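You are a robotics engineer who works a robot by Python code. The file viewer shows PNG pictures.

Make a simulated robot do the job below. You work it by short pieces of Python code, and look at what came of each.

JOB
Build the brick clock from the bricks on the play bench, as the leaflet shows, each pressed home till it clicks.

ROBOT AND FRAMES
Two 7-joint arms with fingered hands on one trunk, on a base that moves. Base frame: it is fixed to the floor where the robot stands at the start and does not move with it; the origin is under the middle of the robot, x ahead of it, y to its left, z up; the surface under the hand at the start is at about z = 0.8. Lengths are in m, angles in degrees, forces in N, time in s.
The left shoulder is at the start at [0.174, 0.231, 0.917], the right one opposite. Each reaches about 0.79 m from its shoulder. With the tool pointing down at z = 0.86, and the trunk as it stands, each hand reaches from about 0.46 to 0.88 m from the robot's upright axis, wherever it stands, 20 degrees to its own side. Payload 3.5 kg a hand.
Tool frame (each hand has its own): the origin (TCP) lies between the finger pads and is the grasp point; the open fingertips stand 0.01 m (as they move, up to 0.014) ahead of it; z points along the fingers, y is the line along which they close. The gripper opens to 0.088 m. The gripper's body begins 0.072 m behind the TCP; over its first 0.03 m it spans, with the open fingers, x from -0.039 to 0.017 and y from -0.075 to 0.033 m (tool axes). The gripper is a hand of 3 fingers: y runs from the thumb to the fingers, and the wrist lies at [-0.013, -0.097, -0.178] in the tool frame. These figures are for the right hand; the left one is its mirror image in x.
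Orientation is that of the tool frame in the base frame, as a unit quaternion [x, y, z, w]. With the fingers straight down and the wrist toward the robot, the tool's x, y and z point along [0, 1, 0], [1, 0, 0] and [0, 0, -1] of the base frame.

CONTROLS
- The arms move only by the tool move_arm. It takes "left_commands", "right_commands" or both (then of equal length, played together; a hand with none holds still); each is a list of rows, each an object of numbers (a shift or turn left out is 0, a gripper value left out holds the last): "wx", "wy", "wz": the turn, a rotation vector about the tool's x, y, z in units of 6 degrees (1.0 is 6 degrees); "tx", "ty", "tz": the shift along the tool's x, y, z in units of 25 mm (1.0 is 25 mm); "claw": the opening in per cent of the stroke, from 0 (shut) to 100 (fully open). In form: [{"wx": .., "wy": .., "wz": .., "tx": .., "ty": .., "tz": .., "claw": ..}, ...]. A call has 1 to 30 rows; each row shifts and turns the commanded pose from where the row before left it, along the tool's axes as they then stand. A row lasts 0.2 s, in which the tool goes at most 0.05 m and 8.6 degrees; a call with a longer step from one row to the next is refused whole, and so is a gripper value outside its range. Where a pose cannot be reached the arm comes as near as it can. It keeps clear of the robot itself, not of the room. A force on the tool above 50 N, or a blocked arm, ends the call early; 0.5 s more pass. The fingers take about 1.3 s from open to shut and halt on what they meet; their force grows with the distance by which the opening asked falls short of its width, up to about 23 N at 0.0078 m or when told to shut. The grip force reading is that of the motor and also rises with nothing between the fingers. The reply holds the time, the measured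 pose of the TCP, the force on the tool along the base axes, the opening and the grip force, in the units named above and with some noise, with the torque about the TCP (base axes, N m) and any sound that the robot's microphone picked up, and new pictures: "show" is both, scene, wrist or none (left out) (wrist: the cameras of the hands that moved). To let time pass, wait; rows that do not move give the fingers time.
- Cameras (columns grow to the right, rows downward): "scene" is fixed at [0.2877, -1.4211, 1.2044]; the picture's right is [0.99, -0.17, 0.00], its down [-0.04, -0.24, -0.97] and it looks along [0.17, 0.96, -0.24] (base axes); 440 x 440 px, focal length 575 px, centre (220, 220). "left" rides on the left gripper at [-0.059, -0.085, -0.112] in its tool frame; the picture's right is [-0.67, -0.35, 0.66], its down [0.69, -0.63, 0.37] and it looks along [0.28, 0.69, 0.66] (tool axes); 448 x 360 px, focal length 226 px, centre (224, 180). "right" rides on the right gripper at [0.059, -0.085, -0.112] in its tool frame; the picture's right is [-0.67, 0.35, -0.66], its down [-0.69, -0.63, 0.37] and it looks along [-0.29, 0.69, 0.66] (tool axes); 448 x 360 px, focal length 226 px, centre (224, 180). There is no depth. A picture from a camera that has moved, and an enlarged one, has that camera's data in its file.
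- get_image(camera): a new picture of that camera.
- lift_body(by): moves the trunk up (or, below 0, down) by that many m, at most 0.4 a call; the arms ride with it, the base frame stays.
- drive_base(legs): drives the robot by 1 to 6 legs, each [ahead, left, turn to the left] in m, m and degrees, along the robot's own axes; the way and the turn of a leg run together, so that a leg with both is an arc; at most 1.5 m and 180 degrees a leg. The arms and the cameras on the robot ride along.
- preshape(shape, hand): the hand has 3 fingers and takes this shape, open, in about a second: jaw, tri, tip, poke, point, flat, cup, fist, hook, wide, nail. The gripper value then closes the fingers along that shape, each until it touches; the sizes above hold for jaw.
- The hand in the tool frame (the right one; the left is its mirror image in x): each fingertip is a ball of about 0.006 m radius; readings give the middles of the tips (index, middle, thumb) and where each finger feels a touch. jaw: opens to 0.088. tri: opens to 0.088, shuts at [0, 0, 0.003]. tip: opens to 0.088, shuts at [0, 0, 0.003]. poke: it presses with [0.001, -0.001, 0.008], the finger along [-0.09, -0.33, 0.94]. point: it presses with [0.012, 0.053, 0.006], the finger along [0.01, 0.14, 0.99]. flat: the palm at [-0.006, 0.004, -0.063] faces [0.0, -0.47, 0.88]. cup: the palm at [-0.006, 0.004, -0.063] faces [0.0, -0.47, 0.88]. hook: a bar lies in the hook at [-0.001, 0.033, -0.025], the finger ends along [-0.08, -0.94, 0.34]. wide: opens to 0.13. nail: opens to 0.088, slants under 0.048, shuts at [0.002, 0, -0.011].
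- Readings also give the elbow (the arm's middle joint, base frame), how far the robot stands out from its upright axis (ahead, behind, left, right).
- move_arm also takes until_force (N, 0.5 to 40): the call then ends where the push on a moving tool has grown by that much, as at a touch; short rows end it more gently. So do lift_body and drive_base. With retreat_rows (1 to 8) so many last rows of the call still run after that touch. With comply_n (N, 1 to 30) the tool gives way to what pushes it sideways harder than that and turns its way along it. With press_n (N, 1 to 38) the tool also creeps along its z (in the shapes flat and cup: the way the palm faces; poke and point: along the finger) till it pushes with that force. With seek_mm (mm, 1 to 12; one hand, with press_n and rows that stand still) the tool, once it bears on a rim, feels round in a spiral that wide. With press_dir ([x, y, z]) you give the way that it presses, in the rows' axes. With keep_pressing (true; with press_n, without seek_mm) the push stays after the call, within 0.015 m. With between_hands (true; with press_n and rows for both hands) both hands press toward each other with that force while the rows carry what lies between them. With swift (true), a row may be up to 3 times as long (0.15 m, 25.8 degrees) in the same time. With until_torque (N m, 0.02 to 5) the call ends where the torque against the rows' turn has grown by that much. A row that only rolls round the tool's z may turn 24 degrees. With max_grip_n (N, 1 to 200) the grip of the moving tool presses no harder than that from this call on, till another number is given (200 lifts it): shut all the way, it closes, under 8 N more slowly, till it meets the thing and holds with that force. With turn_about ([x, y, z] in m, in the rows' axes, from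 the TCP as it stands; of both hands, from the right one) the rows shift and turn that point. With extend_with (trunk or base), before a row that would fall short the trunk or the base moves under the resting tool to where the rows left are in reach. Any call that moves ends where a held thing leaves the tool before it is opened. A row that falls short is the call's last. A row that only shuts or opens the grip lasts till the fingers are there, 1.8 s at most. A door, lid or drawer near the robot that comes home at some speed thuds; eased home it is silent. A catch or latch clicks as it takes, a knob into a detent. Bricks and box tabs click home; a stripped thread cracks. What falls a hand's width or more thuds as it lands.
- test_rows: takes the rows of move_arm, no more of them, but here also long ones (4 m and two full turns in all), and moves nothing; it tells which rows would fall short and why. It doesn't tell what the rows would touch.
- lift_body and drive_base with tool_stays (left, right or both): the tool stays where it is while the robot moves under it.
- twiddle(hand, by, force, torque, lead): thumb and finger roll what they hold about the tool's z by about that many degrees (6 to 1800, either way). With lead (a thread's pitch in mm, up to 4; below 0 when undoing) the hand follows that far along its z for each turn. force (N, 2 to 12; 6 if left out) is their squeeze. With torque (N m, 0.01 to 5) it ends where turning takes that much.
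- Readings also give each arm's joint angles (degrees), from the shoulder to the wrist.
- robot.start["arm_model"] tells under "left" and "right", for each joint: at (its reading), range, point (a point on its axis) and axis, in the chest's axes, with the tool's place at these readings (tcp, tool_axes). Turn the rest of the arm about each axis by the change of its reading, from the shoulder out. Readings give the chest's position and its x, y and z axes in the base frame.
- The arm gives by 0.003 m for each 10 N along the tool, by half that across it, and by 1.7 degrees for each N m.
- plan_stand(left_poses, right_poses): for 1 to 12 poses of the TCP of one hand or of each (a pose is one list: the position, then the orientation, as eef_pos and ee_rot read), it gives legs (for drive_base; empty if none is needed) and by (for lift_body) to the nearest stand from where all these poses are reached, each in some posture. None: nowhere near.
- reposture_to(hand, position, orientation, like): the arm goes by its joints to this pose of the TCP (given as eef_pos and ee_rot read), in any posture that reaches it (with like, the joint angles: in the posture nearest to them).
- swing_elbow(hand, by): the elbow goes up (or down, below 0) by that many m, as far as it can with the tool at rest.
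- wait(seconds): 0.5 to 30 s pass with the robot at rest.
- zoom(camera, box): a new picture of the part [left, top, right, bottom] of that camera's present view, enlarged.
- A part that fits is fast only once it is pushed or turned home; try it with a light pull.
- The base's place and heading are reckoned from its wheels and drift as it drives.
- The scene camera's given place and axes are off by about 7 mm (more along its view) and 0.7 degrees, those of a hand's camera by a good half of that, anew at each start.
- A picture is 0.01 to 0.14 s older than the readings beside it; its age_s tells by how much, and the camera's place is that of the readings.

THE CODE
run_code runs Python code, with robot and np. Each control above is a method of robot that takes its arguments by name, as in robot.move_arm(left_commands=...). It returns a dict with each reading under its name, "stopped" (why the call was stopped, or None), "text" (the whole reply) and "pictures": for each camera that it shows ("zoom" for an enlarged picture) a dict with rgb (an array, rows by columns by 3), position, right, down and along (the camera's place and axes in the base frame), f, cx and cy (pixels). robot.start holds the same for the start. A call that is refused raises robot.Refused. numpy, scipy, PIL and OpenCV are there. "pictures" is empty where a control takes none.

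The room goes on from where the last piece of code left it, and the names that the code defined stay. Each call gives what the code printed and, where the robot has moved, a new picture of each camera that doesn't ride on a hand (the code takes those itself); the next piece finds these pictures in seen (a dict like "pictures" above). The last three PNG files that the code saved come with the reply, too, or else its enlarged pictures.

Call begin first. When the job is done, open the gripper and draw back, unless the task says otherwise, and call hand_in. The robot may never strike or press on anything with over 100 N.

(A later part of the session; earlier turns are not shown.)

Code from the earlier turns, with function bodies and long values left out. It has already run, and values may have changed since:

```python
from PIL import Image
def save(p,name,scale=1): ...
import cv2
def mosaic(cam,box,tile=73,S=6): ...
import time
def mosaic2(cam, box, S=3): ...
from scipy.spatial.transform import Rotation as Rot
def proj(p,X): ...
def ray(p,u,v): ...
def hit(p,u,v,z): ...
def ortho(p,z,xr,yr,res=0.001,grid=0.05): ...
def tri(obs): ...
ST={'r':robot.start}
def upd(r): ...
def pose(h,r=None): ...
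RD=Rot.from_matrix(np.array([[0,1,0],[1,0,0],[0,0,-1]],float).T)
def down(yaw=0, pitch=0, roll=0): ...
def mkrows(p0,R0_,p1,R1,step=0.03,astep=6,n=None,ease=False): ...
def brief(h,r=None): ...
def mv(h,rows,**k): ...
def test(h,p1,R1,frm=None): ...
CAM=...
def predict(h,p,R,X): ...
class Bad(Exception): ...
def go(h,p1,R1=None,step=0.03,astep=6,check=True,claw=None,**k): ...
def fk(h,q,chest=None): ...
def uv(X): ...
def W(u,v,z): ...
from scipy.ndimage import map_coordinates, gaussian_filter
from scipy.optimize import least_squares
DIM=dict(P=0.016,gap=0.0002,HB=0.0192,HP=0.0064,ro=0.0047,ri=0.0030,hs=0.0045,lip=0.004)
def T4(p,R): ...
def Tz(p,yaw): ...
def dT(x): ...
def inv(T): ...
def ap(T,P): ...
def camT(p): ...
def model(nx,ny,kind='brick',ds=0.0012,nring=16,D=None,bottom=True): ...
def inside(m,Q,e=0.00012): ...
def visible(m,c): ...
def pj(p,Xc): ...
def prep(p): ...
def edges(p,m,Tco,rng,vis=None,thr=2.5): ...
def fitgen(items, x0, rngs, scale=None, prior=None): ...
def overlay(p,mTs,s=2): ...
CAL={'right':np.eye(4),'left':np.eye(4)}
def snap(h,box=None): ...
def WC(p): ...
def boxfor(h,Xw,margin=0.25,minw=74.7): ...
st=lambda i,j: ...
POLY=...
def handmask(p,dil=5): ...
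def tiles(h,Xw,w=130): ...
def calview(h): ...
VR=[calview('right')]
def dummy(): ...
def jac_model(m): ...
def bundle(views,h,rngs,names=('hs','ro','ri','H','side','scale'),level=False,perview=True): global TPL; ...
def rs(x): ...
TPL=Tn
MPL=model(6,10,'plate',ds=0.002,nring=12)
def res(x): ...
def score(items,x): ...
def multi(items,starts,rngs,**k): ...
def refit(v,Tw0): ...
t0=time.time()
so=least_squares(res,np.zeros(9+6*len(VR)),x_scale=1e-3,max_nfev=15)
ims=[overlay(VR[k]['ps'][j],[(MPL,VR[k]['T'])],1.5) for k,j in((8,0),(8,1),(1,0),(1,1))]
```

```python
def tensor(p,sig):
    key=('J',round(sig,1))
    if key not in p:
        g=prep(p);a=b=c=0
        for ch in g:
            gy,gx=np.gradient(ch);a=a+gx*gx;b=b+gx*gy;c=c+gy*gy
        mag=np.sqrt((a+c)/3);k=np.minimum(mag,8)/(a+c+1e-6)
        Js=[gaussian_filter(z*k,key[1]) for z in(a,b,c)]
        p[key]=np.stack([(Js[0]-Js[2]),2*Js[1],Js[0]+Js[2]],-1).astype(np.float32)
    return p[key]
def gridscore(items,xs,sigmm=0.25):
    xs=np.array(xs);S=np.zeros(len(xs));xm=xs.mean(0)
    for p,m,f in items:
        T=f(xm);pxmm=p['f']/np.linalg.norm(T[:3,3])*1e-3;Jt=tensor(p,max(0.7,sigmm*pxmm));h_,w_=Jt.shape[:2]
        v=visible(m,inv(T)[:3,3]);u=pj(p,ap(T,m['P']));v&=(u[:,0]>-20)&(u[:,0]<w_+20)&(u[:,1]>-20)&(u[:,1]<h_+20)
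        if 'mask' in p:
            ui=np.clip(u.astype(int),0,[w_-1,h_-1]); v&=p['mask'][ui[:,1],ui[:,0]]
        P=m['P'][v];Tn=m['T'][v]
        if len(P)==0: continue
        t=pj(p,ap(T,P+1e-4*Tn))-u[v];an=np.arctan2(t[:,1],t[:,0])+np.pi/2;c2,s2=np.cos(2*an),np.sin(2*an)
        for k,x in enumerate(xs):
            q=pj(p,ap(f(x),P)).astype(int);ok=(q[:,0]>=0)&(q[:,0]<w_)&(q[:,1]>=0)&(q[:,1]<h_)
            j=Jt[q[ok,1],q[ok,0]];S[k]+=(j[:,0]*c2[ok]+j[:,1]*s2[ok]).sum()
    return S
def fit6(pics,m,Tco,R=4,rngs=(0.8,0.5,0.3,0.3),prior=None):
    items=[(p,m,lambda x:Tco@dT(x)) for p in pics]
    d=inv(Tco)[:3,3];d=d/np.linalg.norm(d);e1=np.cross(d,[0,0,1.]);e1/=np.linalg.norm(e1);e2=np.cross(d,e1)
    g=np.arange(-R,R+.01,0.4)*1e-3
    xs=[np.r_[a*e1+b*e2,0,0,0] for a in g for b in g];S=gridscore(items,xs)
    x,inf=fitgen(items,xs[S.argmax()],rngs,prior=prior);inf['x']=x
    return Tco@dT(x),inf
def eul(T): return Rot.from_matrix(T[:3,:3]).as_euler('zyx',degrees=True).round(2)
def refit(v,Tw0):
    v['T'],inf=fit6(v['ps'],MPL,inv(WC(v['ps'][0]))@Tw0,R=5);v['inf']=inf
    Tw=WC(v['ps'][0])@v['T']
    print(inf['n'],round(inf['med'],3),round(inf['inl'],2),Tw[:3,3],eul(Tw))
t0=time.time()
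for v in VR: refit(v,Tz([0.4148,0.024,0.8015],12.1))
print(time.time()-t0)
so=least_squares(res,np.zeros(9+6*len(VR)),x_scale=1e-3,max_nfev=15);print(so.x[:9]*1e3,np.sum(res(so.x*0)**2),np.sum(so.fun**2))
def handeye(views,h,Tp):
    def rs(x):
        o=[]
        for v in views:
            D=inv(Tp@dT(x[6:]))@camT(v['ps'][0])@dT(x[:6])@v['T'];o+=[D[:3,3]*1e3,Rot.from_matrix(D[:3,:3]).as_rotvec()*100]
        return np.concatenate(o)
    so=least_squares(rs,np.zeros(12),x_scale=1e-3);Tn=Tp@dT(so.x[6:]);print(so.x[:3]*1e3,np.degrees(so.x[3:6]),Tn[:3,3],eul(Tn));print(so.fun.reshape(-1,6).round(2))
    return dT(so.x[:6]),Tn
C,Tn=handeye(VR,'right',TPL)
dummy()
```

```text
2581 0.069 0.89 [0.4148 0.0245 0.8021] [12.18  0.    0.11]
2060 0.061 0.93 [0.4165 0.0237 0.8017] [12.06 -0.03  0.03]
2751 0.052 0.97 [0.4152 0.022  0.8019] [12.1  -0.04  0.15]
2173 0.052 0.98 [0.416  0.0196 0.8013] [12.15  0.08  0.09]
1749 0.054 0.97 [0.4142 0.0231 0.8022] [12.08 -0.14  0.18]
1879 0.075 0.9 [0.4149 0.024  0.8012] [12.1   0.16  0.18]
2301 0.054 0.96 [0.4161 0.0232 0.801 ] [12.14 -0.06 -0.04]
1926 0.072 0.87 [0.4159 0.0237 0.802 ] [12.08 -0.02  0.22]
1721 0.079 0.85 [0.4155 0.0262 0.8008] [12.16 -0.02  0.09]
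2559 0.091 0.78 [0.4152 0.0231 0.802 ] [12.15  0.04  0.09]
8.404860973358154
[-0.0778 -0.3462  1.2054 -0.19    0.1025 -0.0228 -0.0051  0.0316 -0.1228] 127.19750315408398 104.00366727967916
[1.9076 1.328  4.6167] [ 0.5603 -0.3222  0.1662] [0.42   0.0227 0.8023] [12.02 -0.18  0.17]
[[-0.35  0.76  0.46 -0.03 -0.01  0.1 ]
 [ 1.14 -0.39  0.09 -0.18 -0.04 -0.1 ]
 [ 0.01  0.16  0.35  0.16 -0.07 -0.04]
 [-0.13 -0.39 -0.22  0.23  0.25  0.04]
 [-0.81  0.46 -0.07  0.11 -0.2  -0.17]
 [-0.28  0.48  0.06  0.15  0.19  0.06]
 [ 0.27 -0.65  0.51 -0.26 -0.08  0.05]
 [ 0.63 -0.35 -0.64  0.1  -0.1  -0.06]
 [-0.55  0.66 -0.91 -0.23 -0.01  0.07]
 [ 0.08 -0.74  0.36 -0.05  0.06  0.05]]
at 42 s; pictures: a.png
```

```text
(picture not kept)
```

```python
CAL['right']=C;TPL=Tz(Tn[:3,3],12.05)
DIM.update(hs=0.0041,gap=0.0006);MPL=model(6,10,'plate',ds=0.002,nring=12)
def seeplate(h,R=3,quiet=False):
    ps=[handmask(p) for p in tiles(h,ap(TPL,MPL['P']),w=150)]
    T,inf=fit6(ps,MPL,inv(WC(ps[0]))@TPL,R=R);Tw=WC(ps[0])@T
    if not quiet: print(inf['n'],round(inf['inl'],2),'plate',Tw[:3,3],eul(Tw),'tool',pose(h)[0],'tool(vis)',(TPL@inv(Tw)@T4(*pose(h)))[:3,3]*1e3)
    return Tw
go('right',W(0.42,-0.09,0.88),down(12))
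for k in range(3): upd(robot.wait(seconds=0.5));seeplate('right')
for d in ([0.5,0,0],[0.5,0,0],[-0.5,0,0],[0,0.5,0],[0,0.5,0],[0,-0.5,0],[0,0,0.5],[0,0,-0.5]):
    mv('right',[dict(tx=d[0]/25,ty=d[1]/25,tz=d[2]/25),{}]);print(d,end=' ');seeplate('right')
dummy()
```

```text
2114 0.9 plate [0.4196 0.022  0.802 ] [11.92 -0.28  0.19] tool [ 0.4296 -0.0073  0.8807] tool(vis) [430.3979  -6.3478 881.1355]
2119 0.9 plate [0.4196 0.0221 0.8019] [11.93 -0.26  0.19] tool [ 0.4295 -0.0073  0.8807] tool(vis) [430.3194  -6.3708 881.1686]
2124 0.9 plate [0.4196 0.0221 0.8019] [11.93 -0.26  0.19] tool [ 0.4295 -0.0073  0.8807] tool(vis) [430.3233  -6.3723 881.1687]
[0.5, 0, 0] 2121 0.9 plate [0.4186 0.0227 0.8027] [11.94 -0.16  0.29] tool [ 0.4287 -0.0094  0.8809] tool(vis) [430.3435  -9.0034 880.6453]
[0.5, 0, 0] 2105 0.9 plate [0.4196 0.0222 0.8017] [12.03 -0.17  0.15] tool [ 0.4292 -0.0073  0.8809] tool(vis) [429.8544  -6.5504 881.6276]
[-0.5, 0, 0] 2123 0.9 plate [0.4201 0.0233 0.802 ] [12.1  -0.21  0.27] tool [ 0.4287 -0.0094  0.8814] tool(vis) [428.8719  -9.6013 881.9014]
[0, 0.5, 0] 2113 0.9 plate [0.4202 0.0233 0.8019] [12.1  -0.21  0.27] tool [ 0.4287 -0.0094  0.8814] tool(vis) [428.7726  -9.5853 881.921 ]
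[0, 0.5, 0] 2091 0.89 plate [0.419  0.023  0.8018] [12.06 -0.2   0.2 ] tool [ 0.4297 -0.008   0.8794] tool(vis) [430.8933  -8.0025 879.9948]
[0, -0.5, 0] 2130 0.9 plate [0.4196 0.0211 0.8021] [12.02 -0.15  0.06] tool [ 0.4287 -0.0085  0.8806] tool(vis) [429.2363  -6.8562 880.8627]
[0, 0, 0.5] 2102 0.9 plate [0.4195 0.024  0.803 ] [12.07 -0.21  0.22] tool [ 0.4279 -0.0084  0.8793] tool(vis) [428.6482  -9.4139 878.7603]
[0, 0, -0.5] 2117 0.91 plate [0.4194 0.0237 0.8026] [12.1  -0.21  0.18] tool [ 0.4283 -0.0082  0.8808] tool(vis) [429.0931  -8.9611 880.5661]
at 49 s; pictures: scene, a.png
```

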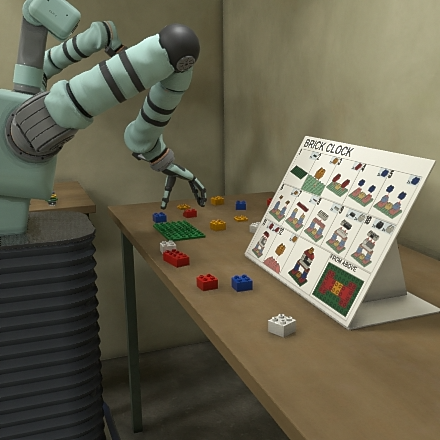

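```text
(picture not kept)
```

```python
def vis(h):
    Tw=seeplate(h,quiet=True);Tv=TPL@inv(Tw)@T4(*pose(h));return Tv
ref=None
def rep(tag):
    global ref
    Tv=vis('right');Tm=T4(*pose('right'))
    if ref is None: ref=(Tv,Tm)
    a=inv(ref[0])@Tv;b=inv(ref[1])@Tm
    print(tag,'t=%.1f'%ST['r']['clock'],'vis',(a[:3,3]*1e3).round(1),eul(a),'read',(b[:3,3]*1e3).round(1),ST['r']['right_joint angles'],ST['r']['chest position'])
rep('start')
for d in ([1,0,0],[1,0,0],[-2,0,0],[0,1,0],[0,-1,0],[0,0,0],[0,0,0],[0,0,3],[0,0,-3]):
    mv('right',[dict(tx=d[0]/25,ty=d[1]/25,tz=d[2]/25)]);rep(d)
    upd(robot.wait(seconds=1.5));rep('   wait')
dummy()
```

```text
start t=49.4 vis [0. 0. 0.] [-0.  0.  0.] read [ 0. -0. -0.] [128.8, 48.9, -120.4, 138.1, 71.3, -75.8, 149.5] [0.0344, 0.0074, 1.0951]
[1, 0, 0] t=49.9 vis [ 1.4  1.1 -0.1] [-0.12  0.07 -0.04] read [0.4 1.2 1. ] [128.7, 48.6, -120.3, 137.9, 71.4, -75.8, 149.6] [0.0344, 0.0074, 1.0951]
   wait t=51.4 vis [ 1.6  1.1 -0.1] [-0.11  0.06 -0.04] read [0.4 1.2 1. ] [128.7, 48.6, -120.3, 137.9, 71.4, -75.8, 149.6] [0.0344, 0.0074, 1.0951]
[1, 0, 0] t=51.9 vis [1.8 2.2 0.3] [-0.06  0.08  0.02] read [0.5 2.4 2. ] [128.7, 48.3, -120.2, 137.8, 71.5, -75.9, 149.7] [0.0344, 0.0074, 1.0951]
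   wait t=53.4 vis [1.8 2.3 0.2] [-0.07  0.08  0.04] read [0.4 2.3 2. ] [128.7, 48.3, -120.2, 137.8, 71.5, -75.9, 149.7] [0.0344, 0.0074, 1.0951]
[-2, 0, 0] t=53.9 vis [ 1.1 -0.4 -0.3] [-0.04  0.21 -0.  ] read [0.6 1.  0.6] [128.6, 48.7, -120.3, 138.0, 71.2, -75.8, 149.6] [0.0344, 0.0074, 1.0951]
   wait t=55.4 vis [ 1.  -0.3 -0.1] [-0.04  0.05  0.04] read [0.6 1.1 0.7] [128.6, 48.7, -120.3, 138.0, 71.2, -75.9, 149.6] [0.0344, 0.0074, 1.0951]
[0, 1, 0] t=56.1 vis [-1.3  1.3  1.2] [-0.12  0.08 -0.12] read [-1.7  1.6  1.7] [128.6, 48.8, -120.3, 137.8, 71.3, -75.7, 149.2] [0.0344, 0.0074, 1.0951]
   wait t=57.6 vis [-1.2  1.2  1. ] [-0.12  0.08 -0.12] read [-1.6  1.5  1.6] [128.6, 48.8, -120.3, 137.8, 71.3, -75.7, 149.3] [0.0344, 0.0074, 1.0951]
[0, -1, 0] t=58.0 vis [0.5 2.3 0.9] [ 0.02  0.03 -0.07] read [-0.2  2.5  1.1] [128.6, 48.9, -120.4, 138.0, 71.1, -75.8, 149.4] [0.0344, 0.0074, 1.0951]
   wait t=59.5 vis [0.4 2.3 0.9] [ 0.02  0.03 -0.06] read [-0.3  2.6  1.1] [128.6, 48.9, -120.4, 138.0, 71.1, -75.8, 149.4] [0.0344, 0.0074, 1.0951]
[0, 0, 0] t=59.8 vis [0.4 2.4 1. ] [ 0.02  0.03 -0.06] read [-0.3  2.6  1.1] [128.6, 48.9, -120.4, 138.0, 71.1, -75.8, 149.4] [0.0344, 0.0074, 1.0951]
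   wait t=61.3 vis [0.4 2.4 1. ] [ 0.02  0.03 -0.06] read [-0.3  2.6  1.1] [128.6, 48.9, -120.4, 138.0, 71.1, -75.8, 149.4] [0.0344, 0.0074, 1.0951]
[0, 0, 0] t=61.6 vis [0.4 2.4 1. ] [ 0.02  0.03 -0.07] read [-0.3  2.6  1.1] [128.6, 48.9, -120.4, 138.0, 71.1, -75.8, 149.4] [0.0344, 0.0074, 1.0951]
   wait t=63.1 vis [0.4 2.3 0.9] [ 0.02  0.03 -0.07] read [-0.3  2.6  1.1] [128.6, 48.9, -120.4, 138.0, 71.1, -75.8, 149.4] [0.0344, 0.0074, 1.0951]
[0, 0, 3] t=63.7 vis [0.2 1.2 4.7] [-0.12 -0.05 -0.03] read [-0.1  1.7  4.4] [128.1, 48.4, -120.4, 137.9, 70.7, -76.1, 150.0] [0.0345, 0.0074, 1.0951]
   wait t=65.2 vis [0.2 1.  4.7] [-0.11 -0.05 -0.03] read [-0.2  1.5  4.4] [128.1, 48.5, -120.4, 137.9, 70.7, -76.1, 150.0] [0.0344, 0.0074, 1.0951]
[0, 0, -3] t=65.9 vis [0.5 2.4 2.9] [-0.13  0.06 -0.  ] read [-0.8  1.7  2.1] [128.5, 48.9, -120.3, 138.0, 71.2, -75.9, 149.5] [0.0343, 0.0073, 1.0951]
   wait t=67.4 vis [0.6 2.6 2.9] [-0.14  0.06  0.02] read [-0.7  1.9  2.1] [128.5, 48.9, -120.3, 138.0, 71.2, -75.9, 149.5] [0.0344, 0.0074, 1.0951]
at 67 s; pictures: scene, a.png
```

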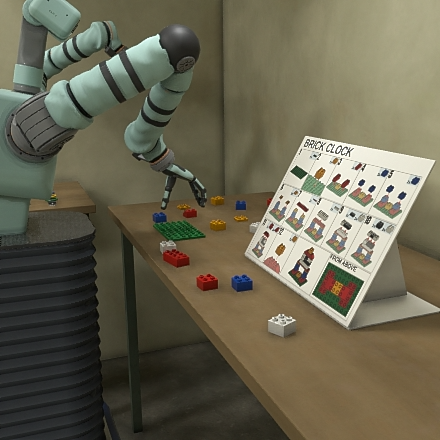

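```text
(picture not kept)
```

```python
ZT=0.802
MOD={'2x2':model(2,2),'2x4':model(2,4),'2x6':model(2,6),'p2x2':model(2,2,'plate'),'p2x8':model(2,8,'plate'),'slope':model(2,2,'slope')}
def yawof(T): return np.degrees(np.arctan2(T[1,0],T[0,0]))
def locate_in(pics,m,Tw0,R=6,Y=10,dz=0.0,name=None):
    Cs=[inv(WC(p)) for p in pics];p0=Tw0[:3,3];y0=yawof(Tw0)
    def Tx(x):
        c,s=np.cos(np.radians(y0)+x[3]),np.sin(np.radians(y0)+x[3])
        return np.array([[c,-s,0,p0[0]+x[0]],[s,c,0,p0[1]+x[1]],[0,0,1,p0[2]+x[2]],[0,0,0,1]])
    items=[(p,m,lambda x,C=C:C@Tx(x)) for p,C in zip(pics,Cs)]
    x=np.zeros(4)
    if R>4 or Y>4:
        g=np.arange(-R,R+.01,1.0)*1e-3
        xs=[[a,b,0,np.radians(c)] for a in g for b in g for c in np.arange(-Y,Y+.01,3 if m['ny']<=2 else 1.5)]
        x=np.array(xs[gridscore(items,xs,0.6).argmax()])
    g=np.arange(-2,2.01,0.4)*1e-3
    xs=[x+[a,b,0,np.radians(c)] for a in g for b in g for c in(-3,-2,-1,0,1,2,3)]
    x=np.array(xs[gridscore(items,xs,0.25).argmax()])
    x,inf=fitgen(items,x,[0.8,0.5,0.3,0.3],scale=[1e-3,1e-3,1e-3,0.03],prior=lambda x:np.array([x[2]*1e3*0.15]))
    T=Tx(x)
    print('loc',name or '',T[:3,3],'uv',uv(T[:3,3])[:2],'yaw %.1f'%yawof(T),'n',inf['n'],'inl %.2f'%inf['inl'])
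    return T,inf
def locate(h,m,Tw0,R=6,Y=10,name=None,fn='a.png'):
    p=snap(h,boxfor(h,np.vstack([ap(Tw0,m['P'])+d for d in np.array([[1,1,0],[1,-1,0],[-1,1,0],[-1,-1,0]])*R*1e-3]),0.15))
    T,inf=locate_in([p],m,Tw0,R,Y,name=name)
    if fn: Image.fromarray(overlay(p,[(m,inv(WC(p))@T)],1.5)).save(fn)
    return T,p,inf
go('right',W(0.47,-0.09,0.89),down(20),claw=60);brief('right');print(ST['r']['right_fingertips'])
t0=time.time()
TY,p,inf=locate('right',MOD['2x2'],Tz([0.535,0.03,ZT],30),R=10,Y=21);print(time.time()-t0)
```

```text
right t=68.3 [0.4782 0.0028 0.8894] ypr [20.   0.1  0.2] F [0.3, 0.0, -0.7] op 0.0562 gf 8.5 stop: None 
[[0.0054, 0.0338, 0.0037], [-0.0094, 0.0354, 0.0026], [0.0004, -0.0336, 0.0035]]
loc  [0.5257 0.0275 0.8033] uv [ 0.5213 -0.0733] yaw 22.0 n 310 inl 0.87
1.7058680057525635
at 68 s; pictures: scene, a.png
```

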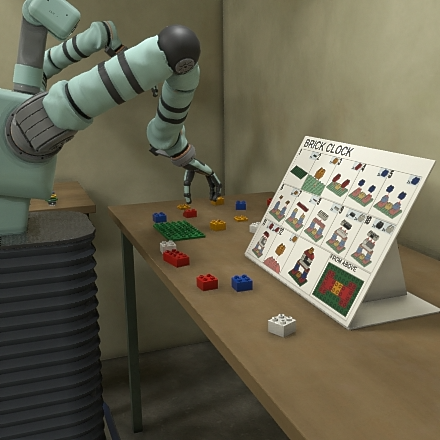

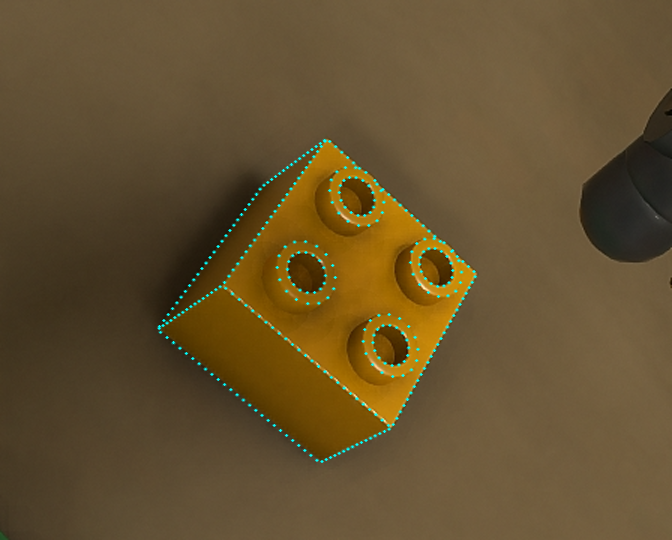

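```python
def settle(h,p,R,tol=0.0012,n=3,**k):
    for i in range(n):
        p0,R0_=pose(h)
        if np.linalg.norm(p0-p)<tol and (R0_.inv()*R).magnitude()<np.radians(0.6): break
        go(h,p,R,step=0.01,check=False,**k)
def tipview(h,fn='b.png',box=None):
    p=snap(h,box or ([150,150,290,330] if h=='right' else [158,150,298,330]))
    im=cv2.resize(np.asarray(p['rgb']).astype(np.uint8),None,fx=2,fy=2,interpolation=cv2.INTER_CUBIC)
    for t in ST['r'][h+'_fingertips']:
        Xc=ap(inv(WC(p))@p['tool'],np.array([t]))[0];u=pj(p,Xc)*2
        d=Xc/np.linalg.norm(Xc);e1=np.cross(d,[0,0,1]);e1/=np.linalg.norm(e1);e2=np.cross(d,e1)
        for a in np.arange(0,6.28,0.3):
            q=pj(p,Xc+0.006*(e1*np.cos(a)+e2*np.sin(a)))*2;cv2.circle(im,(int(q[0]),int(q[1])),1,(255,255,0),-1)
    Image.fromarray(im).save(fn)
go('right',TY[:3,3]+[0,0,0.05],down(22),claw=55);upd(robot.wait(seconds=0.5));brief('right');print(ST['r']['right_fingertips'])
tipview('right',box=[140,160,280,300])
TY,p,inf=locate('right',MOD['2x2'],TY,R=3,Y=3)
```

```text
right t=69.9 [0.5266 0.0277 0.8541] ypr [21.8 -0.1 -0.1] F [1.0, -0.2, 0.3] op 0.0482 gf 0.1 stop: None 
[[0.0055, 0.0298, 0.0039], [-0.0093, 0.03, 0.0031], [-0.0001, -0.0304, 0.0024]]
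loc  [0.527  0.0265 0.8006] uv [ 0.5224 -0.0746] yaw 22.0 n 301 inl 0.91
at 70 s; pictures: scene, b.png, a.png
```

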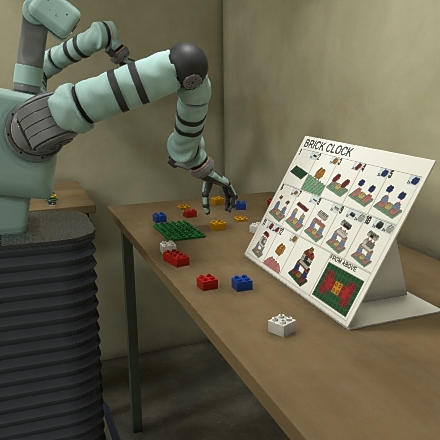

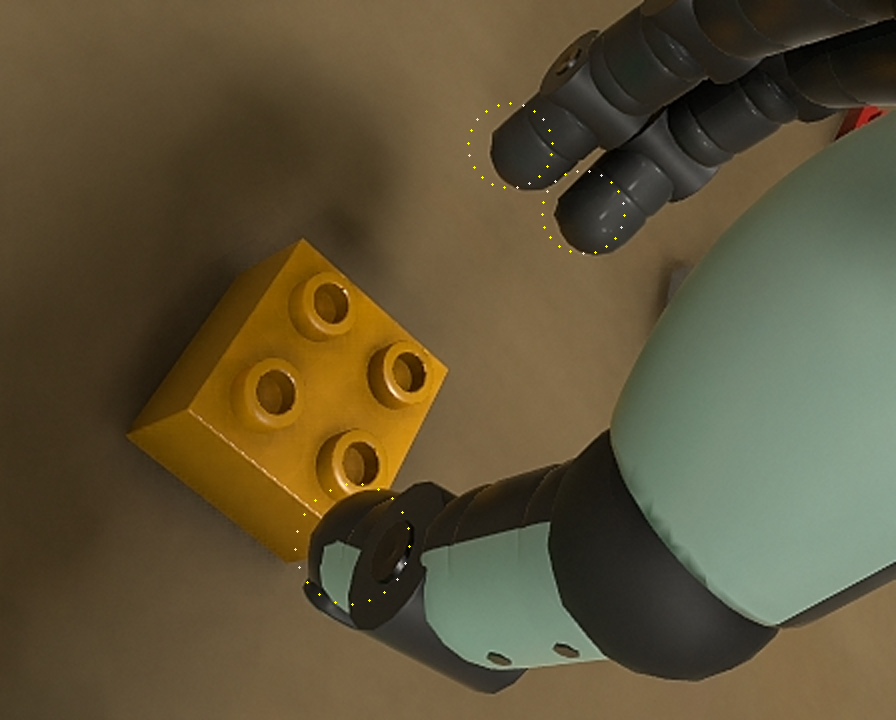

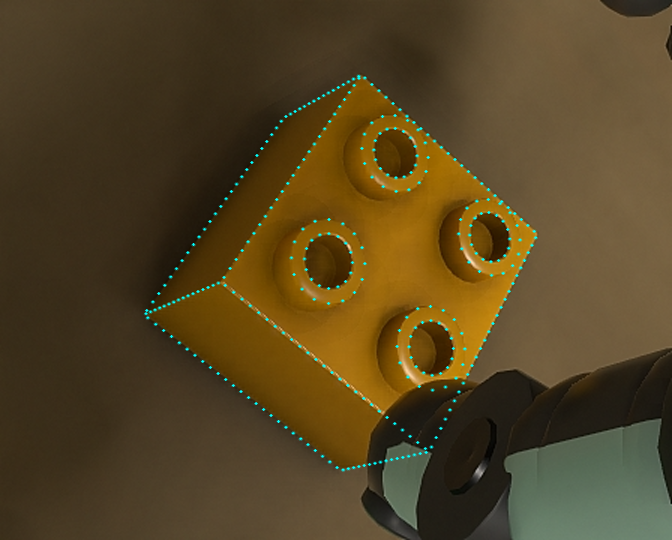

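```python
go('right',TY[:3,3]+[0,0,0.022],down(22),step=0.01);brief('right')
r=mv('right',[dict(tz=0.06)]*12,until_force=2.5);brief('right');print(r['text'])
r=upd(robot.wait(seconds=0.5));brief('right');print(r['right_mean force'])
TY2,p,inf=locate('right',MOD['2x2'],TY,R=3,Y=3)
print(inv(T4(*pose('right')))@TY2)
```

```text
right t=71.1 [0.5272 0.0259 0.8227] ypr [22.3 -0.1 -0.2] F [-0.7, -0.3, -0.4] op 0.0482 gf 0.1 stop: None 
right t=73.9 [0.5245 0.025  0.8107] ypr [22.3 -0.2 -0.1] F [-0.7, 0.3, 0.8] op 0.0479 gf 0.2 stop: stopped in row 11 (right hand): the force on the tool changed by as much as was asked; the commanded pose now lies on the row's line, as far along as the tool got 
clock: 73.9
left_eef_pos: [0.3469, 0.4068, 1.1432]
left_ee_rot: [0.636, 0.772, 0.002, 0.002]
left_wrist_force: [0.2, 0.2, -0.4]
left_ft_torque: [0.01, -0.01, -0.01]
left_opening: 0.0878
left_finger_force: 0.1
left_shape: jaw
left_fingertips: [[-0.0052, 0.049, 0.0029], [0.0088, 0.049, 0.0038], [-0.0003, -0.0497, 0.0015]]
left_joint angles: [149.2, 110.5, -101.6, 124.1, 127.8, -98.8, 73.3]
left_elbow: [0.0129, 0.5315, 1.2137]
right_eef_pos: [0.5245, 0.025, 0.8107]
right_ee_rot: [0.557, 0.831, 0.0, 0.002]
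right_wrist_force: [-0.7, 0.3, 0.8]
right_ft_torque: [0.04, -0.03, 0.03]
right_opening: 0.0479
right_finger_force: 0.2
right_shape: jaw
right_fingertips: [[0.0055, 0.0298, 0.0039], [-0.0093, 0.03, 0.0031], [-0.0001, -0.0304, 0.0024]]
right_touch: [[0.0084, 0.0313, 0.0107], [-0.0059, 0.0283, 0.0094], -]
right_joint angles: [113.6, 44.8, -119.8, 113.2, 56.4, -56.6, 124.6]
right_elbow: [0.4292, -0.2353, 1.1865]
right joints allow a turn about the tool's z of: [90.0, -240.0]
trunk travel left (down, up): [-0.176, 0.279]
robot x, y, heading: [-0.0014, 0.0017, 11.4]
stands out: [0.578, 0.257, 0.59, 0.384]
chest position: [0.0334, 0.0065, 1.0967]
chest axes: [[0.9596, 0.1907, -0.2066], [-0.1952, 0.9808, -0.001], [0.2025, 0.0413, 0.9784]]
stopped in row 11 (right hand): the force on the tool changed by as much as was asked; the commanded pose now lies on the row's line, as far along as the tool got
right t=74.4 [0.5244 0.025  0.8107] ypr [22.3 -0.2 -0.1] F [-0.7, 0.4, 1.4] op 0.048 gf 0.1 stop: None 
[-0.47, 0.26, 1.42]
loc  [0.526  0.0264 0.8023] uv [ 0.5213 -0.0744] yaw 22.1 n 298 inl 0.93
[[-0.0048  1.     -0.0033  0.0008]
 [ 1.      0.0048  0.0022  0.002 ]
 [ 0.0022 -0.0033 -1.      0.0084]
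 [ 0.      0.      0.      1.    ]]
at 74 s; pictures: scene, a.png
```

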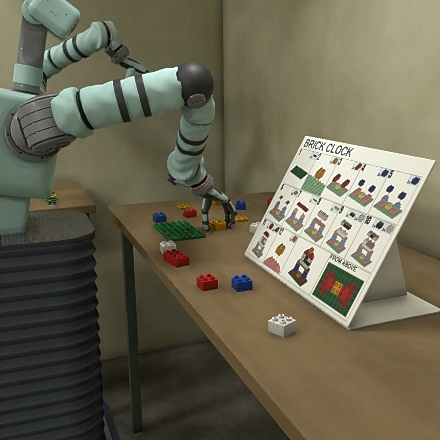

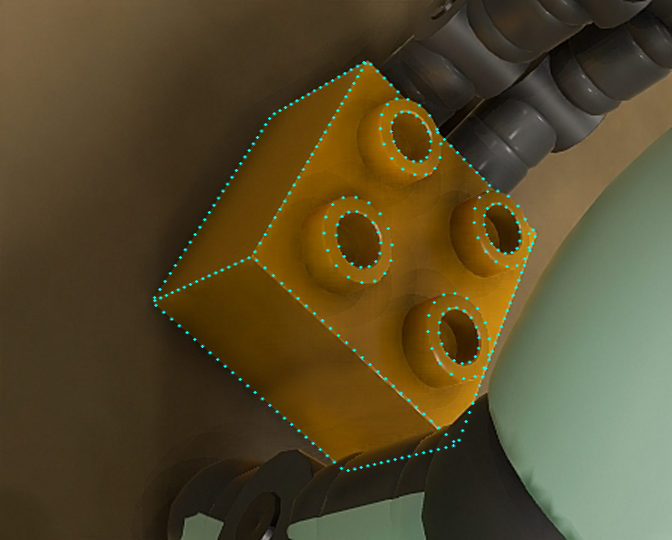

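```python
p=snap('right');TC=inv(p['tool'])@camT(p)
CAL['right']=inv(TC)@T4([0,0,0.0017],np.eye(3))@TC@CAL['right']
ZT=0.8005;TPL[2,3]=ZT;TY=TY2.copy();TY[2,3]=ZT
go('right',TY[:3,3]+[0,0,0.0172],down(22.1),step=0.005);brief('right')
r=mv('right',[dict(claw=0)]);brief('right');print(r['right_fingertips'],r.get('right_touch'))
r=upd(robot.wait(seconds=0.5));brief('right');print(r['right_mean force'])
mv('right',[dict(tz=-0.3)]*5);brief('right');print(ST['r']['right_fingertips'],ST['r'].get('right_touch'))
FLIP=T4([0,0,0],RD.inv())   # brick axes = base axes when the tool is down(0)
def inhand(h,m,G0,R=4,fn='a.png',quiet=False):
    tool=T4(*pose(h));p=snap(h,boxfor(h,ap(tool@G0,m['P']),0.3))
    T,inf=fit6([p],m,inv(WC(p))@p['tool']@G0,R=R,rngs=(1.0,0.7,0.5,0.3,0.3))
    G=inv(p['tool'])@WC(p)@T
    if not quiet: print('inhand',(G[:3,3]*1e3).round(1),'rot',eul(G@inv(T4([0,0,0],G0[:3,:3].round()))),'n',inf['n'],'inl %.2f'%inf['inl'])
    if fn: Image.fromarray(overlay(p,[(m,T)],1.5)).save(fn)
    return G,inf
G0=T4([0,0,0.017],RD.inv())
G,inf=inhand('right',MOD['2x2'],G0)
```

```text
right t=75.2 [0.5255 0.0265 0.8164] ypr [22.4  0.3  0.4] F [0.0, 0.7, 0.0] op 0.0482 gf 0.0 stop: None 
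right t=76.9 [0.5256 0.0264 0.8164] ypr [22.4  0.3  0.4] F [1.1, -0.6, 0.0] op 0.0237 gf 23.0 stop: None 
[[0.0051, 0.0171, 0.0031], [-0.0099, 0.0186, 0.0033], [-0.0002, -0.0197, 0.0024]] [[0.0052, 0.0143, 0.0022], [-0.0101, 0.015, 0.003], [-0.0001, -0.0175, 0.0025]]
right t=77.4 [0.5256 0.0264 0.8165] ypr [22.3  0.3  0.4] F [0.7, 0.1, 1.0] op 0.0224 gf 22.8 stop: None 
[0.09, 0.2, 0.5]
right t=79.0 [0.5276 0.027  0.8534] ypr [22.3  0.3  0.4] F [0.0, -0.4, 0.0] op 0.0223 gf 23.0 stop: None 
[[0.0048, 0.0167, 0.0038], [-0.0099, 0.0186, 0.0033], [-0.0004, -0.0211, 0.0017]] [[0.0047, 0.0144, 0.0033], [-0.0098, 0.0139, 0.0031], [0.0001, -0.0168, 0.0016]]
inhand [-2.8 -2.5 14.8] rot [-0.34 -2.4  -0.34] n 262 inl 0.96
at 79 s; pictures: scene, a.png
```

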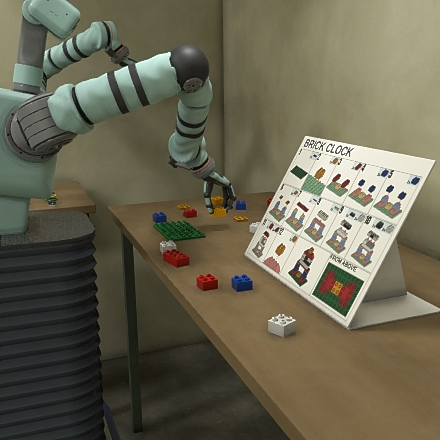

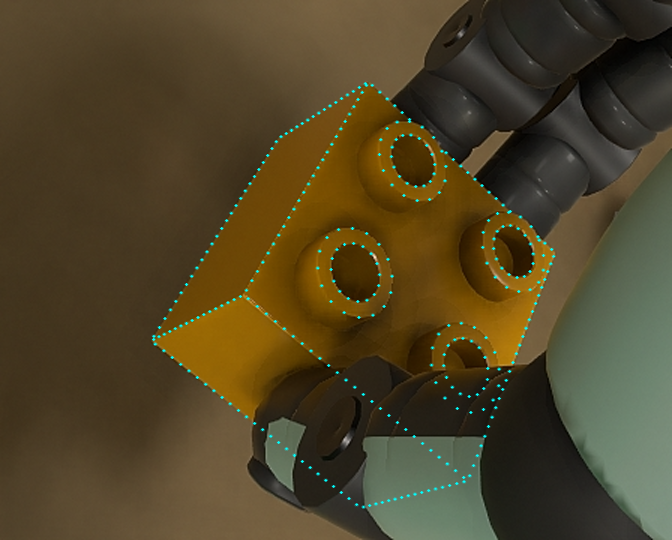

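```python
def polyhit(m,O,D,Lmax,e=0.00025):
    den=D@m['N'].T;num=(m['d']-e)-O@m['N'].T
    with np.errstate(divide='ignore',invalid='ignore'):
        t=num/den
    t0=np.where(den<-1e-9,t,-np.inf).max(1);t1=np.where(den>1e-9,t,np.inf).min(1)
    par=((abs(den)<=1e-9)&(num<0)).any(1)
    return (np.maximum(t0,0)<np.minimum(t1,Lmax))&~par
_vis1=visible if '_vis1' not in globals() else _vis1
def visible(m,c):
    if 'parts' not in m: return _vis1(m,c)
    v=np.concatenate([_vis1(q,ap(inv(T),c[None])[0]) for q,T in m['parts']])
    D=c-m['P'];L=np.linalg.norm(D,axis=1);D=D/L[:,None]
    for k,(q,T) in enumerate(m['parts']+m.get('occ',[])):
        Ti=inv(T);occ=k>=len(m['parts'])
        hit_=polyhit(q,ap(Ti,m['P']),D@Ti[:3,:3].T,L,e=-0.0025 if occ else 0.00025)
        v&=~(hit_&(m['own']!=k))
    return v
def combine(parts,occ=()):
    return dict(P=np.vstack([ap(T,q['P']) for q,T in parts]),T=np.vstack([q['T']@T[:3,:3].T for q,T in parts]),L=np.concatenate([q['L'] for q,T in parts]),
                own=np.concatenate([np.full(len(q['P']),k) for k,(q,T) in enumerate(parts)]),parts=list(parts),occ=list(occ),ny=10)
BUILT=[(MPL,np.eye(4))]
HB,HP=DIM['HB'],DIM['HP']
def toolfor(Tb,G):
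    T=Tb@inv(G);return T[:3,3],Rot.from_matrix(T[:3,:3])
tgt=Tz([0,0,HP],0)
up=lambda d:T4([0,0,d],np.eye(3))
go('right',*toolfor(TPL@up(0.035)@tgt,G));go('right',*toolfor(TPL@up(0.010)@tgt,G),step=0.01);brief('right')
P2=mosaic2('right',[0,0,448,360],2);save(P2,'a.png')
```

```text
right t=81.2 [0.4202 0.0249 0.8304] ypr [11.8  0.8  2.3] F [0.1, -0.3, -0.1] op 0.0222 gf 23.4 stop: None
at 81 s; pictures: scene, a.png
```

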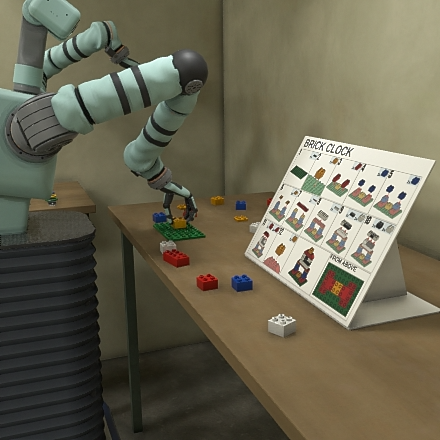

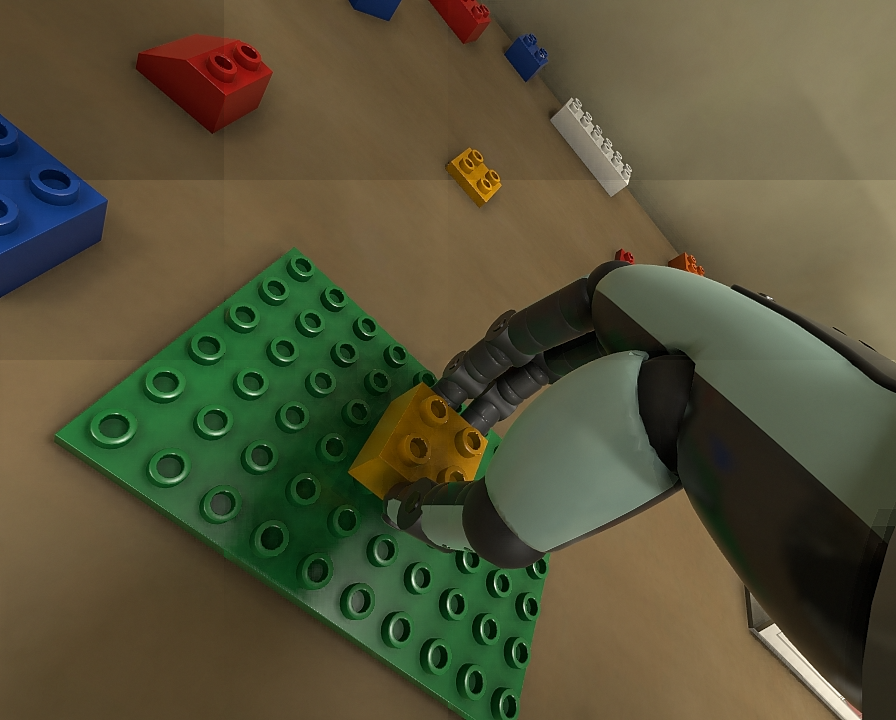

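```python
POLYC=np.array([(428,385),(450,350),(495,312),(590,275),(610,255),(730,280),(896,375),(896,720),(860,720),(760,610),(680,490),(550,555),(520,572),(470,555),(430,548),(380,520),(382,488),(420,475),(480,478),(500,440),(480,432),(455,410)])/2
def handmask(p,dil=4,poly=None):
    op=ST['r'][p['h']+'_opening']
    polys=[poly] if poly is not None else ([POLYC] if op<0.034 else [POLY] if op>0.08 else [POLY,POLYC[[1,2,3,4,5,6,7,8,9,10,11,12,13]]])
    m=np.zeros(np.asarray(p['rgb']).shape[:2],np.uint8);k=p['f']/225.9
    for q in polys:
        q=q.copy()
        if p['h']=='left': q[:,0]=448-q[:,0]+LOFF[0];q[:,1]+=LOFF[1]
        q=(q-[224,180])*k+[p['cx'],p['cy']]
        cv2.fillPoly(m,[q.astype(np.int32)],1); cv2.polylines(m,[q.astype(np.int32)],True,1,max(1,int(dil*k)))
    p['mask']=m==0; return p
LOFF=np.array([0.,0.])
def seestruct(h,occ=(),R=3,w=150,fn=None,near=None):
    m=combine(BUILT,occ)
    ps=[handmask(p) for p in tiles(h,ap(TPL,m['P']),w=w)]
    ps=[p for p in ps if p['mask'].mean()>0.15]
    T,inf=fit6(ps,m,inv(WC(ps[0]))@TPL,R=R);Tw=WC(ps[0])@T
    if fn:
        k=np.argsort([-len(e[0]) for e in inf['E']])[:2]
        Image.fromarray(np.hstack([overlay(ps[i],[(m,T)],1.5) for i in k])).save(fn)
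    return Tw,inf
def relerr(h,m,G,tgt,fn=None,R=3,gR=2):
    G,gi=inhand(h,m,G,R=gR,fn=fn and 'a.png',quiet=True)
    tool=T4(*pose(h))
    Tw,inf=seestruct(h,occ=[(m,inv(TPL)@tool@G)],R=R,fn=fn and 'b.png')
    E=inv(Tw@tgt)@tool@G
    print('err mm',(E[:3,3]*1e3).round(1),'ypr',eul(E),'| G',(G[:3,3]*1e3).round(1),'inl %.2f/%d'%(gi['inl'],gi['n']),'| plate',Tw[:3,3],eul(Tw),'inl %.2f/%d'%(inf['inl'],inf['n']))
    return E,G,Tw
t0=time.time();E,G,Tw=relerr('right',MOD['2x2'],G,tgt,fn=1);print(time.time()-t0)
```

```text
err mm [-1.6  1.5  8. ] ypr [-0.01  0.77  0.01] | G [-0.5 -2.1 15.1] inl 0.92/126 | plate [0.42   0.0235 0.8009] [12.07 -0.37  0.09] inl 0.96/1214
4.310632705688477
at 81 s; pictures: a.png, b.png
```

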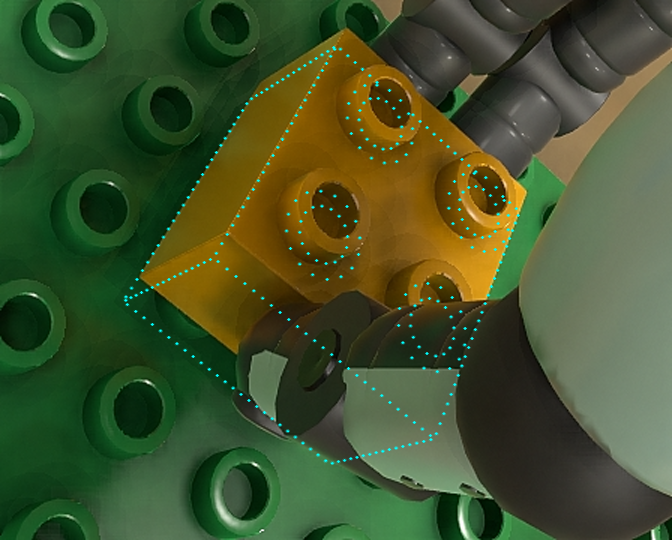

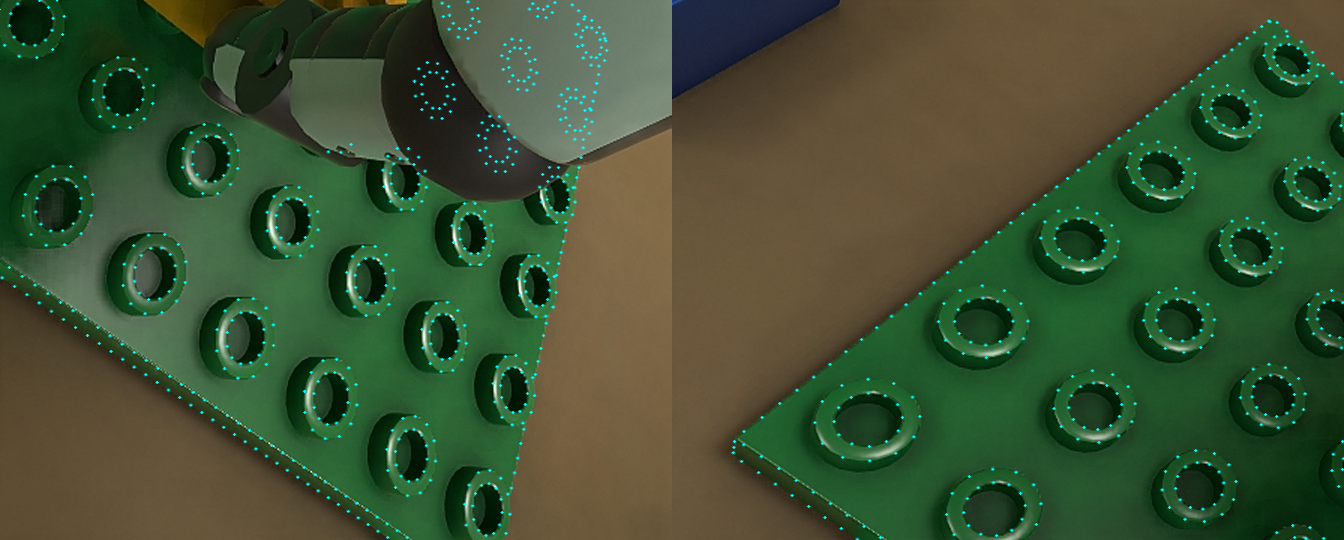

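```python
def fit6(pics,m,Tco,R=4,rngs=(0.8,0.5,0.3,0.3),prior=None,K=1,zero=False,rots=None):
    items=[(p,m,lambda x:Tco@dT(x)) for p in pics]
    d=inv(Tco)[:3,3];d=d/np.linalg.norm(d);e1=np.cross(d,[0,0,1.]);e1/=np.linalg.norm(e1);e2=np.cross(d,e1)
    g=np.arange(-R,R+.01,0.4)*1e-3
    starts=[np.zeros(6)] if zero else []
    xs=np.array([np.r_[a*e1+b*e2,np.radians(r_)] for a in g for b in g for r_ in (rots or [(0,0,0)])]);S=gridscore(items,xs)
    for k in range(K):
        i=S.argmax();starts.append(xs[i].copy());S[(np.linalg.norm(xs[:,:3]-xs[i,:3],axis=1)<0.001)&(np.linalg.norm(xs[:,3:]-xs[i,3:],axis=1)<0.01)]=-1e9
    x,inf=multi(items,starts,rngs,prior=prior);inf['x']=x
    return Tco@dT(x),inf
def inhand(h,m,G0,R=4,fn='a.png',quiet=False,first=False):
    tool=T4(*pose(h));p=handmask(snap(h,boxfor(h,ap(tool@G0,m['P']),0.3)),dil=1.5,poly=POLYC if ST['r'][h+'_opening']<0.04 else POLYC[1:14])
    rots=[(0,0,0)]+([(a,b,c) for a,b,c in [(4,0,0),(-4,0,0),(0,4,0),(0,-4,0),(0,0,3),(0,0,-3)]] if first else [])
    T,inf=fit6([p],m,inv(WC(p))@p['tool']@G0,R=R,rngs=(1.0,0.7,0.5,0.3,0.3),K=6 if first else 2,zero=True,rots=rots)
    G=inv(p['tool'])@WC(p)@T
    if not quiet: print('inhand',(G[:3,3]*1e3).round(1),'rot',eul(G@inv(T4([0,0,0],G0[:3,:3].round()))),'n',inf['n'],'inl %.2f'%inf['inl'],'score %.0f'%inf['score'])
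    if fn: Image.fromarray(overlay(p,[(m,T)],1.5)).save(fn)
    return G,inf
G,inf=inhand('right',MOD['2x2'],G0,first=True)
E,G,Tw=relerr('right',MOD['2x2'],G,tgt)
```

```text
inhand [-0.5  1.5 15.3] rot [-0.33 -2.51 -0.53] n 210 inl 0.98 score 166
err mm [1.9 1.5 7.8] ypr [ 0.01  0.17 -0.13] | G [-0.5  1.5 15.3] inl 0.99/211 | plate [0.42   0.0235 0.8009] [12.07 -0.37  0.09] inl 0.96/1208
at 81 s; pictures: a.png
```

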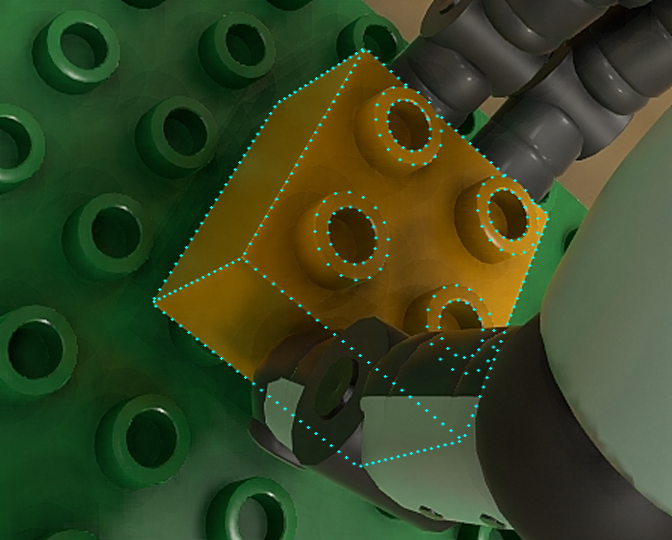

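```python
print(ST['r']['right_fingertips'],ST['r'].get('right_touch'))
print(TC)
for v in VR[:4]:
    p=v['ps'][0];D=inv(TC)@inv(p['tool'])@camT(p);print(D[:3,3]*1e3,eul(D))
p=snap('right');D=inv(TC)@inv(p['tool'])@camT(p);print('now',D[:3,3]*1e3,eul(D))
upd(robot.wait(seconds=0.5));brief('right');print(ST['r']['right_fingertips'],ST['r'].get('right_touch'))
p=snap('right');D=inv(TC)@inv(p['tool'])@camT(p);print('now',D[:3,3]*1e3,eul(D))
E,G,Tw=relerr('right',MOD['2x2'],G,tgt);dummy()
```

```text
[[0.0048, 0.0167, 0.0038], [-0.0099, 0.0186, 0.0033], [-0.0004, -0.0211, 0.0017]] [[0.0049, 0.0147, 0.0035], [-0.0103, 0.0144, 0.0031], [-0.0006, -0.0176, 0.0028]]
[[-0.6698 -0.6859 -0.2846  0.0587]
 [ 0.3486 -0.6288  0.695  -0.085 ]
 [-0.6556  0.3663  0.6603 -0.1117]
 [ 0.      0.      0.      1.    ]]
[ 0.4415 -1.2664 -1.0713] [ 0.05 -0.04 -0.09]
[ 1.0878 -1.3993  0.3126] [-0.06 -0.   -0.25]
[ 0.4463 -0.1841 -0.8713] [-0.05  0.1  -0.02]
[-0.4181  0.5355 -1.5165] [-0.08  0.03 -0.16]
now [ 0.8787 -2.8357  0.7024] [ 0.04  0.15 -0.03]
right t=81.7 [0.4201 0.025  0.8305] ypr [11.8  0.8  2.3] F [-0.2, -0.5, 0.1] op 0.0223 gf 22.9 stop: None 
[[0.0048, 0.0167, 0.0038], [-0.0099, 0.0183, 0.0028], [-0.0003, -0.0203, 0.0019]] [[0.0052, 0.0159, 0.0029], [-0.0092, 0.015, 0.0032], [0.0006, -0.0163, 0.0021]]
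now [ 1.0632 -2.7179  0.6569] [0.03 0.14 0.  ]
err mm [2. 2. 8.] ypr [0.04 0.47 0.78] | G [-0.2  1.6 15.2] inl 0.99/214 | plate [0.42   0.0234 0.801 ] [12.07 -0.37  0.09] inl 0.96/1209
at 82 s; pictures: scene, a.png
```

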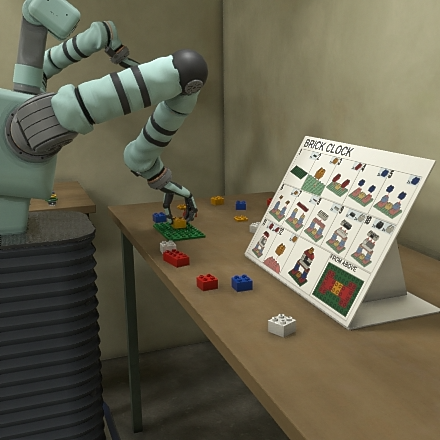

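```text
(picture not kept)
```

```python
TCN={}
for h in('right','left'):
    u_,s_,v_=np.linalg.svd(CAM[h]['M'].T);TCN[h]=T4(CAM[h]['t'],u_@v_)
def handeye2(views,h,Tp):
    def rs(x):
        o=[]
        for v in views:
            D=inv(Tp@dT(x[6:]))@v['ps'][0]['tool']@TCN[h]@dT(x[:6])@v['T'];o+=[D[:3,3]*1e3,Rot.from_matrix(D[:3,:3]).as_rotvec()*100]
        return np.concatenate(o)
    so=least_squares(rs,np.zeros(12),x_scale=1e-3);Tn=Tp@dT(so.x[6:]);print(so.x[:3]*1e3,np.degrees(so.x[3:6]),Tn[:3,3],eul(Tn));print(so.fun.reshape(-1,6).round(2))
    return TCN[h]@dT(so.x[:6]),Tn
X,Tn=handeye2(VR,'right',TPL);print(X)
for v in VR:
    p=v['ps'][0];D=inv(p['tool'])@camT(p);print(D[:3,3]*1e3,eul(inv(TCN['right'])@D))
```

```text
[1.8016 0.5494 4.7495] [ 0.3704 -0.4982  0.446 ] [0.4194 0.0236 0.8019] [11.75  0.    0.24]
[[-0.15 -0.31 -0.24 -0.13 -0.11  0.14]
 [ 0.6  -0.2  -0.06  0.   -0.34  0.03]
 [ 0.17  0.06 -0.09  0.11  0.14 -0.1 ]
 [ 0.81  0.42 -0.09  0.19  0.34  0.07]
 [-0.86 -0.68  0.5   0.04 -0.06 -0.04]
 [-0.77  0.8  -0.75  0.05  0.11  0.04]
 [ 0.44 -0.21  0.15 -0.1  -0.23 -0.02]
 [-0.8  -0.08 -0.19 -0.08  0.05 -0.13]
 [ 0.59 -0.11 -0.35 -0.07 -0.02 -0.08]
 [-0.04  0.31  1.12 -0.01  0.13  0.09]]
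[[-0.6762 -0.6826 -0.277   0.0561]
 [ 0.3491 -0.628   0.6955 -0.0814]
 [-0.6487  0.3736  0.663  -0.1099]
 [ 0.      0.      0.      1.    ]]
[  59.5366  -84.8109 -113.1457] [ 0.11 -0.16  0.02]
[  58.801   -83.5402 -112.7044] [-0.   -0.12 -0.14]
[  58.7341  -85.3508 -112.6203] [ 0.01 -0.01  0.09]
[  59.0031  -86.5532 -112.216 ] [-0.01 -0.08 -0.05]
[  59.6554  -84.7751 -111.6874] [ 0.07 -0.09  0.03]
[  57.8742  -84.0123 -112.8481] [ 0.14 -0.1   0.07]
[  58.2471  -84.3769 -112.7546] [ 0.   -0.19  0.07]
[  58.0141  -83.6437 -112.0943] [ 0.1  -0.06  0.14]
[  59.1046  -86.0168 -111.8   ] [ 0.04 -0.08  0.15]
[  57.8754  -84.9814 -111.5572] [ 0.09 -0.04  0.06]
at 82 s; pictures: none, as the robot has not moved
```

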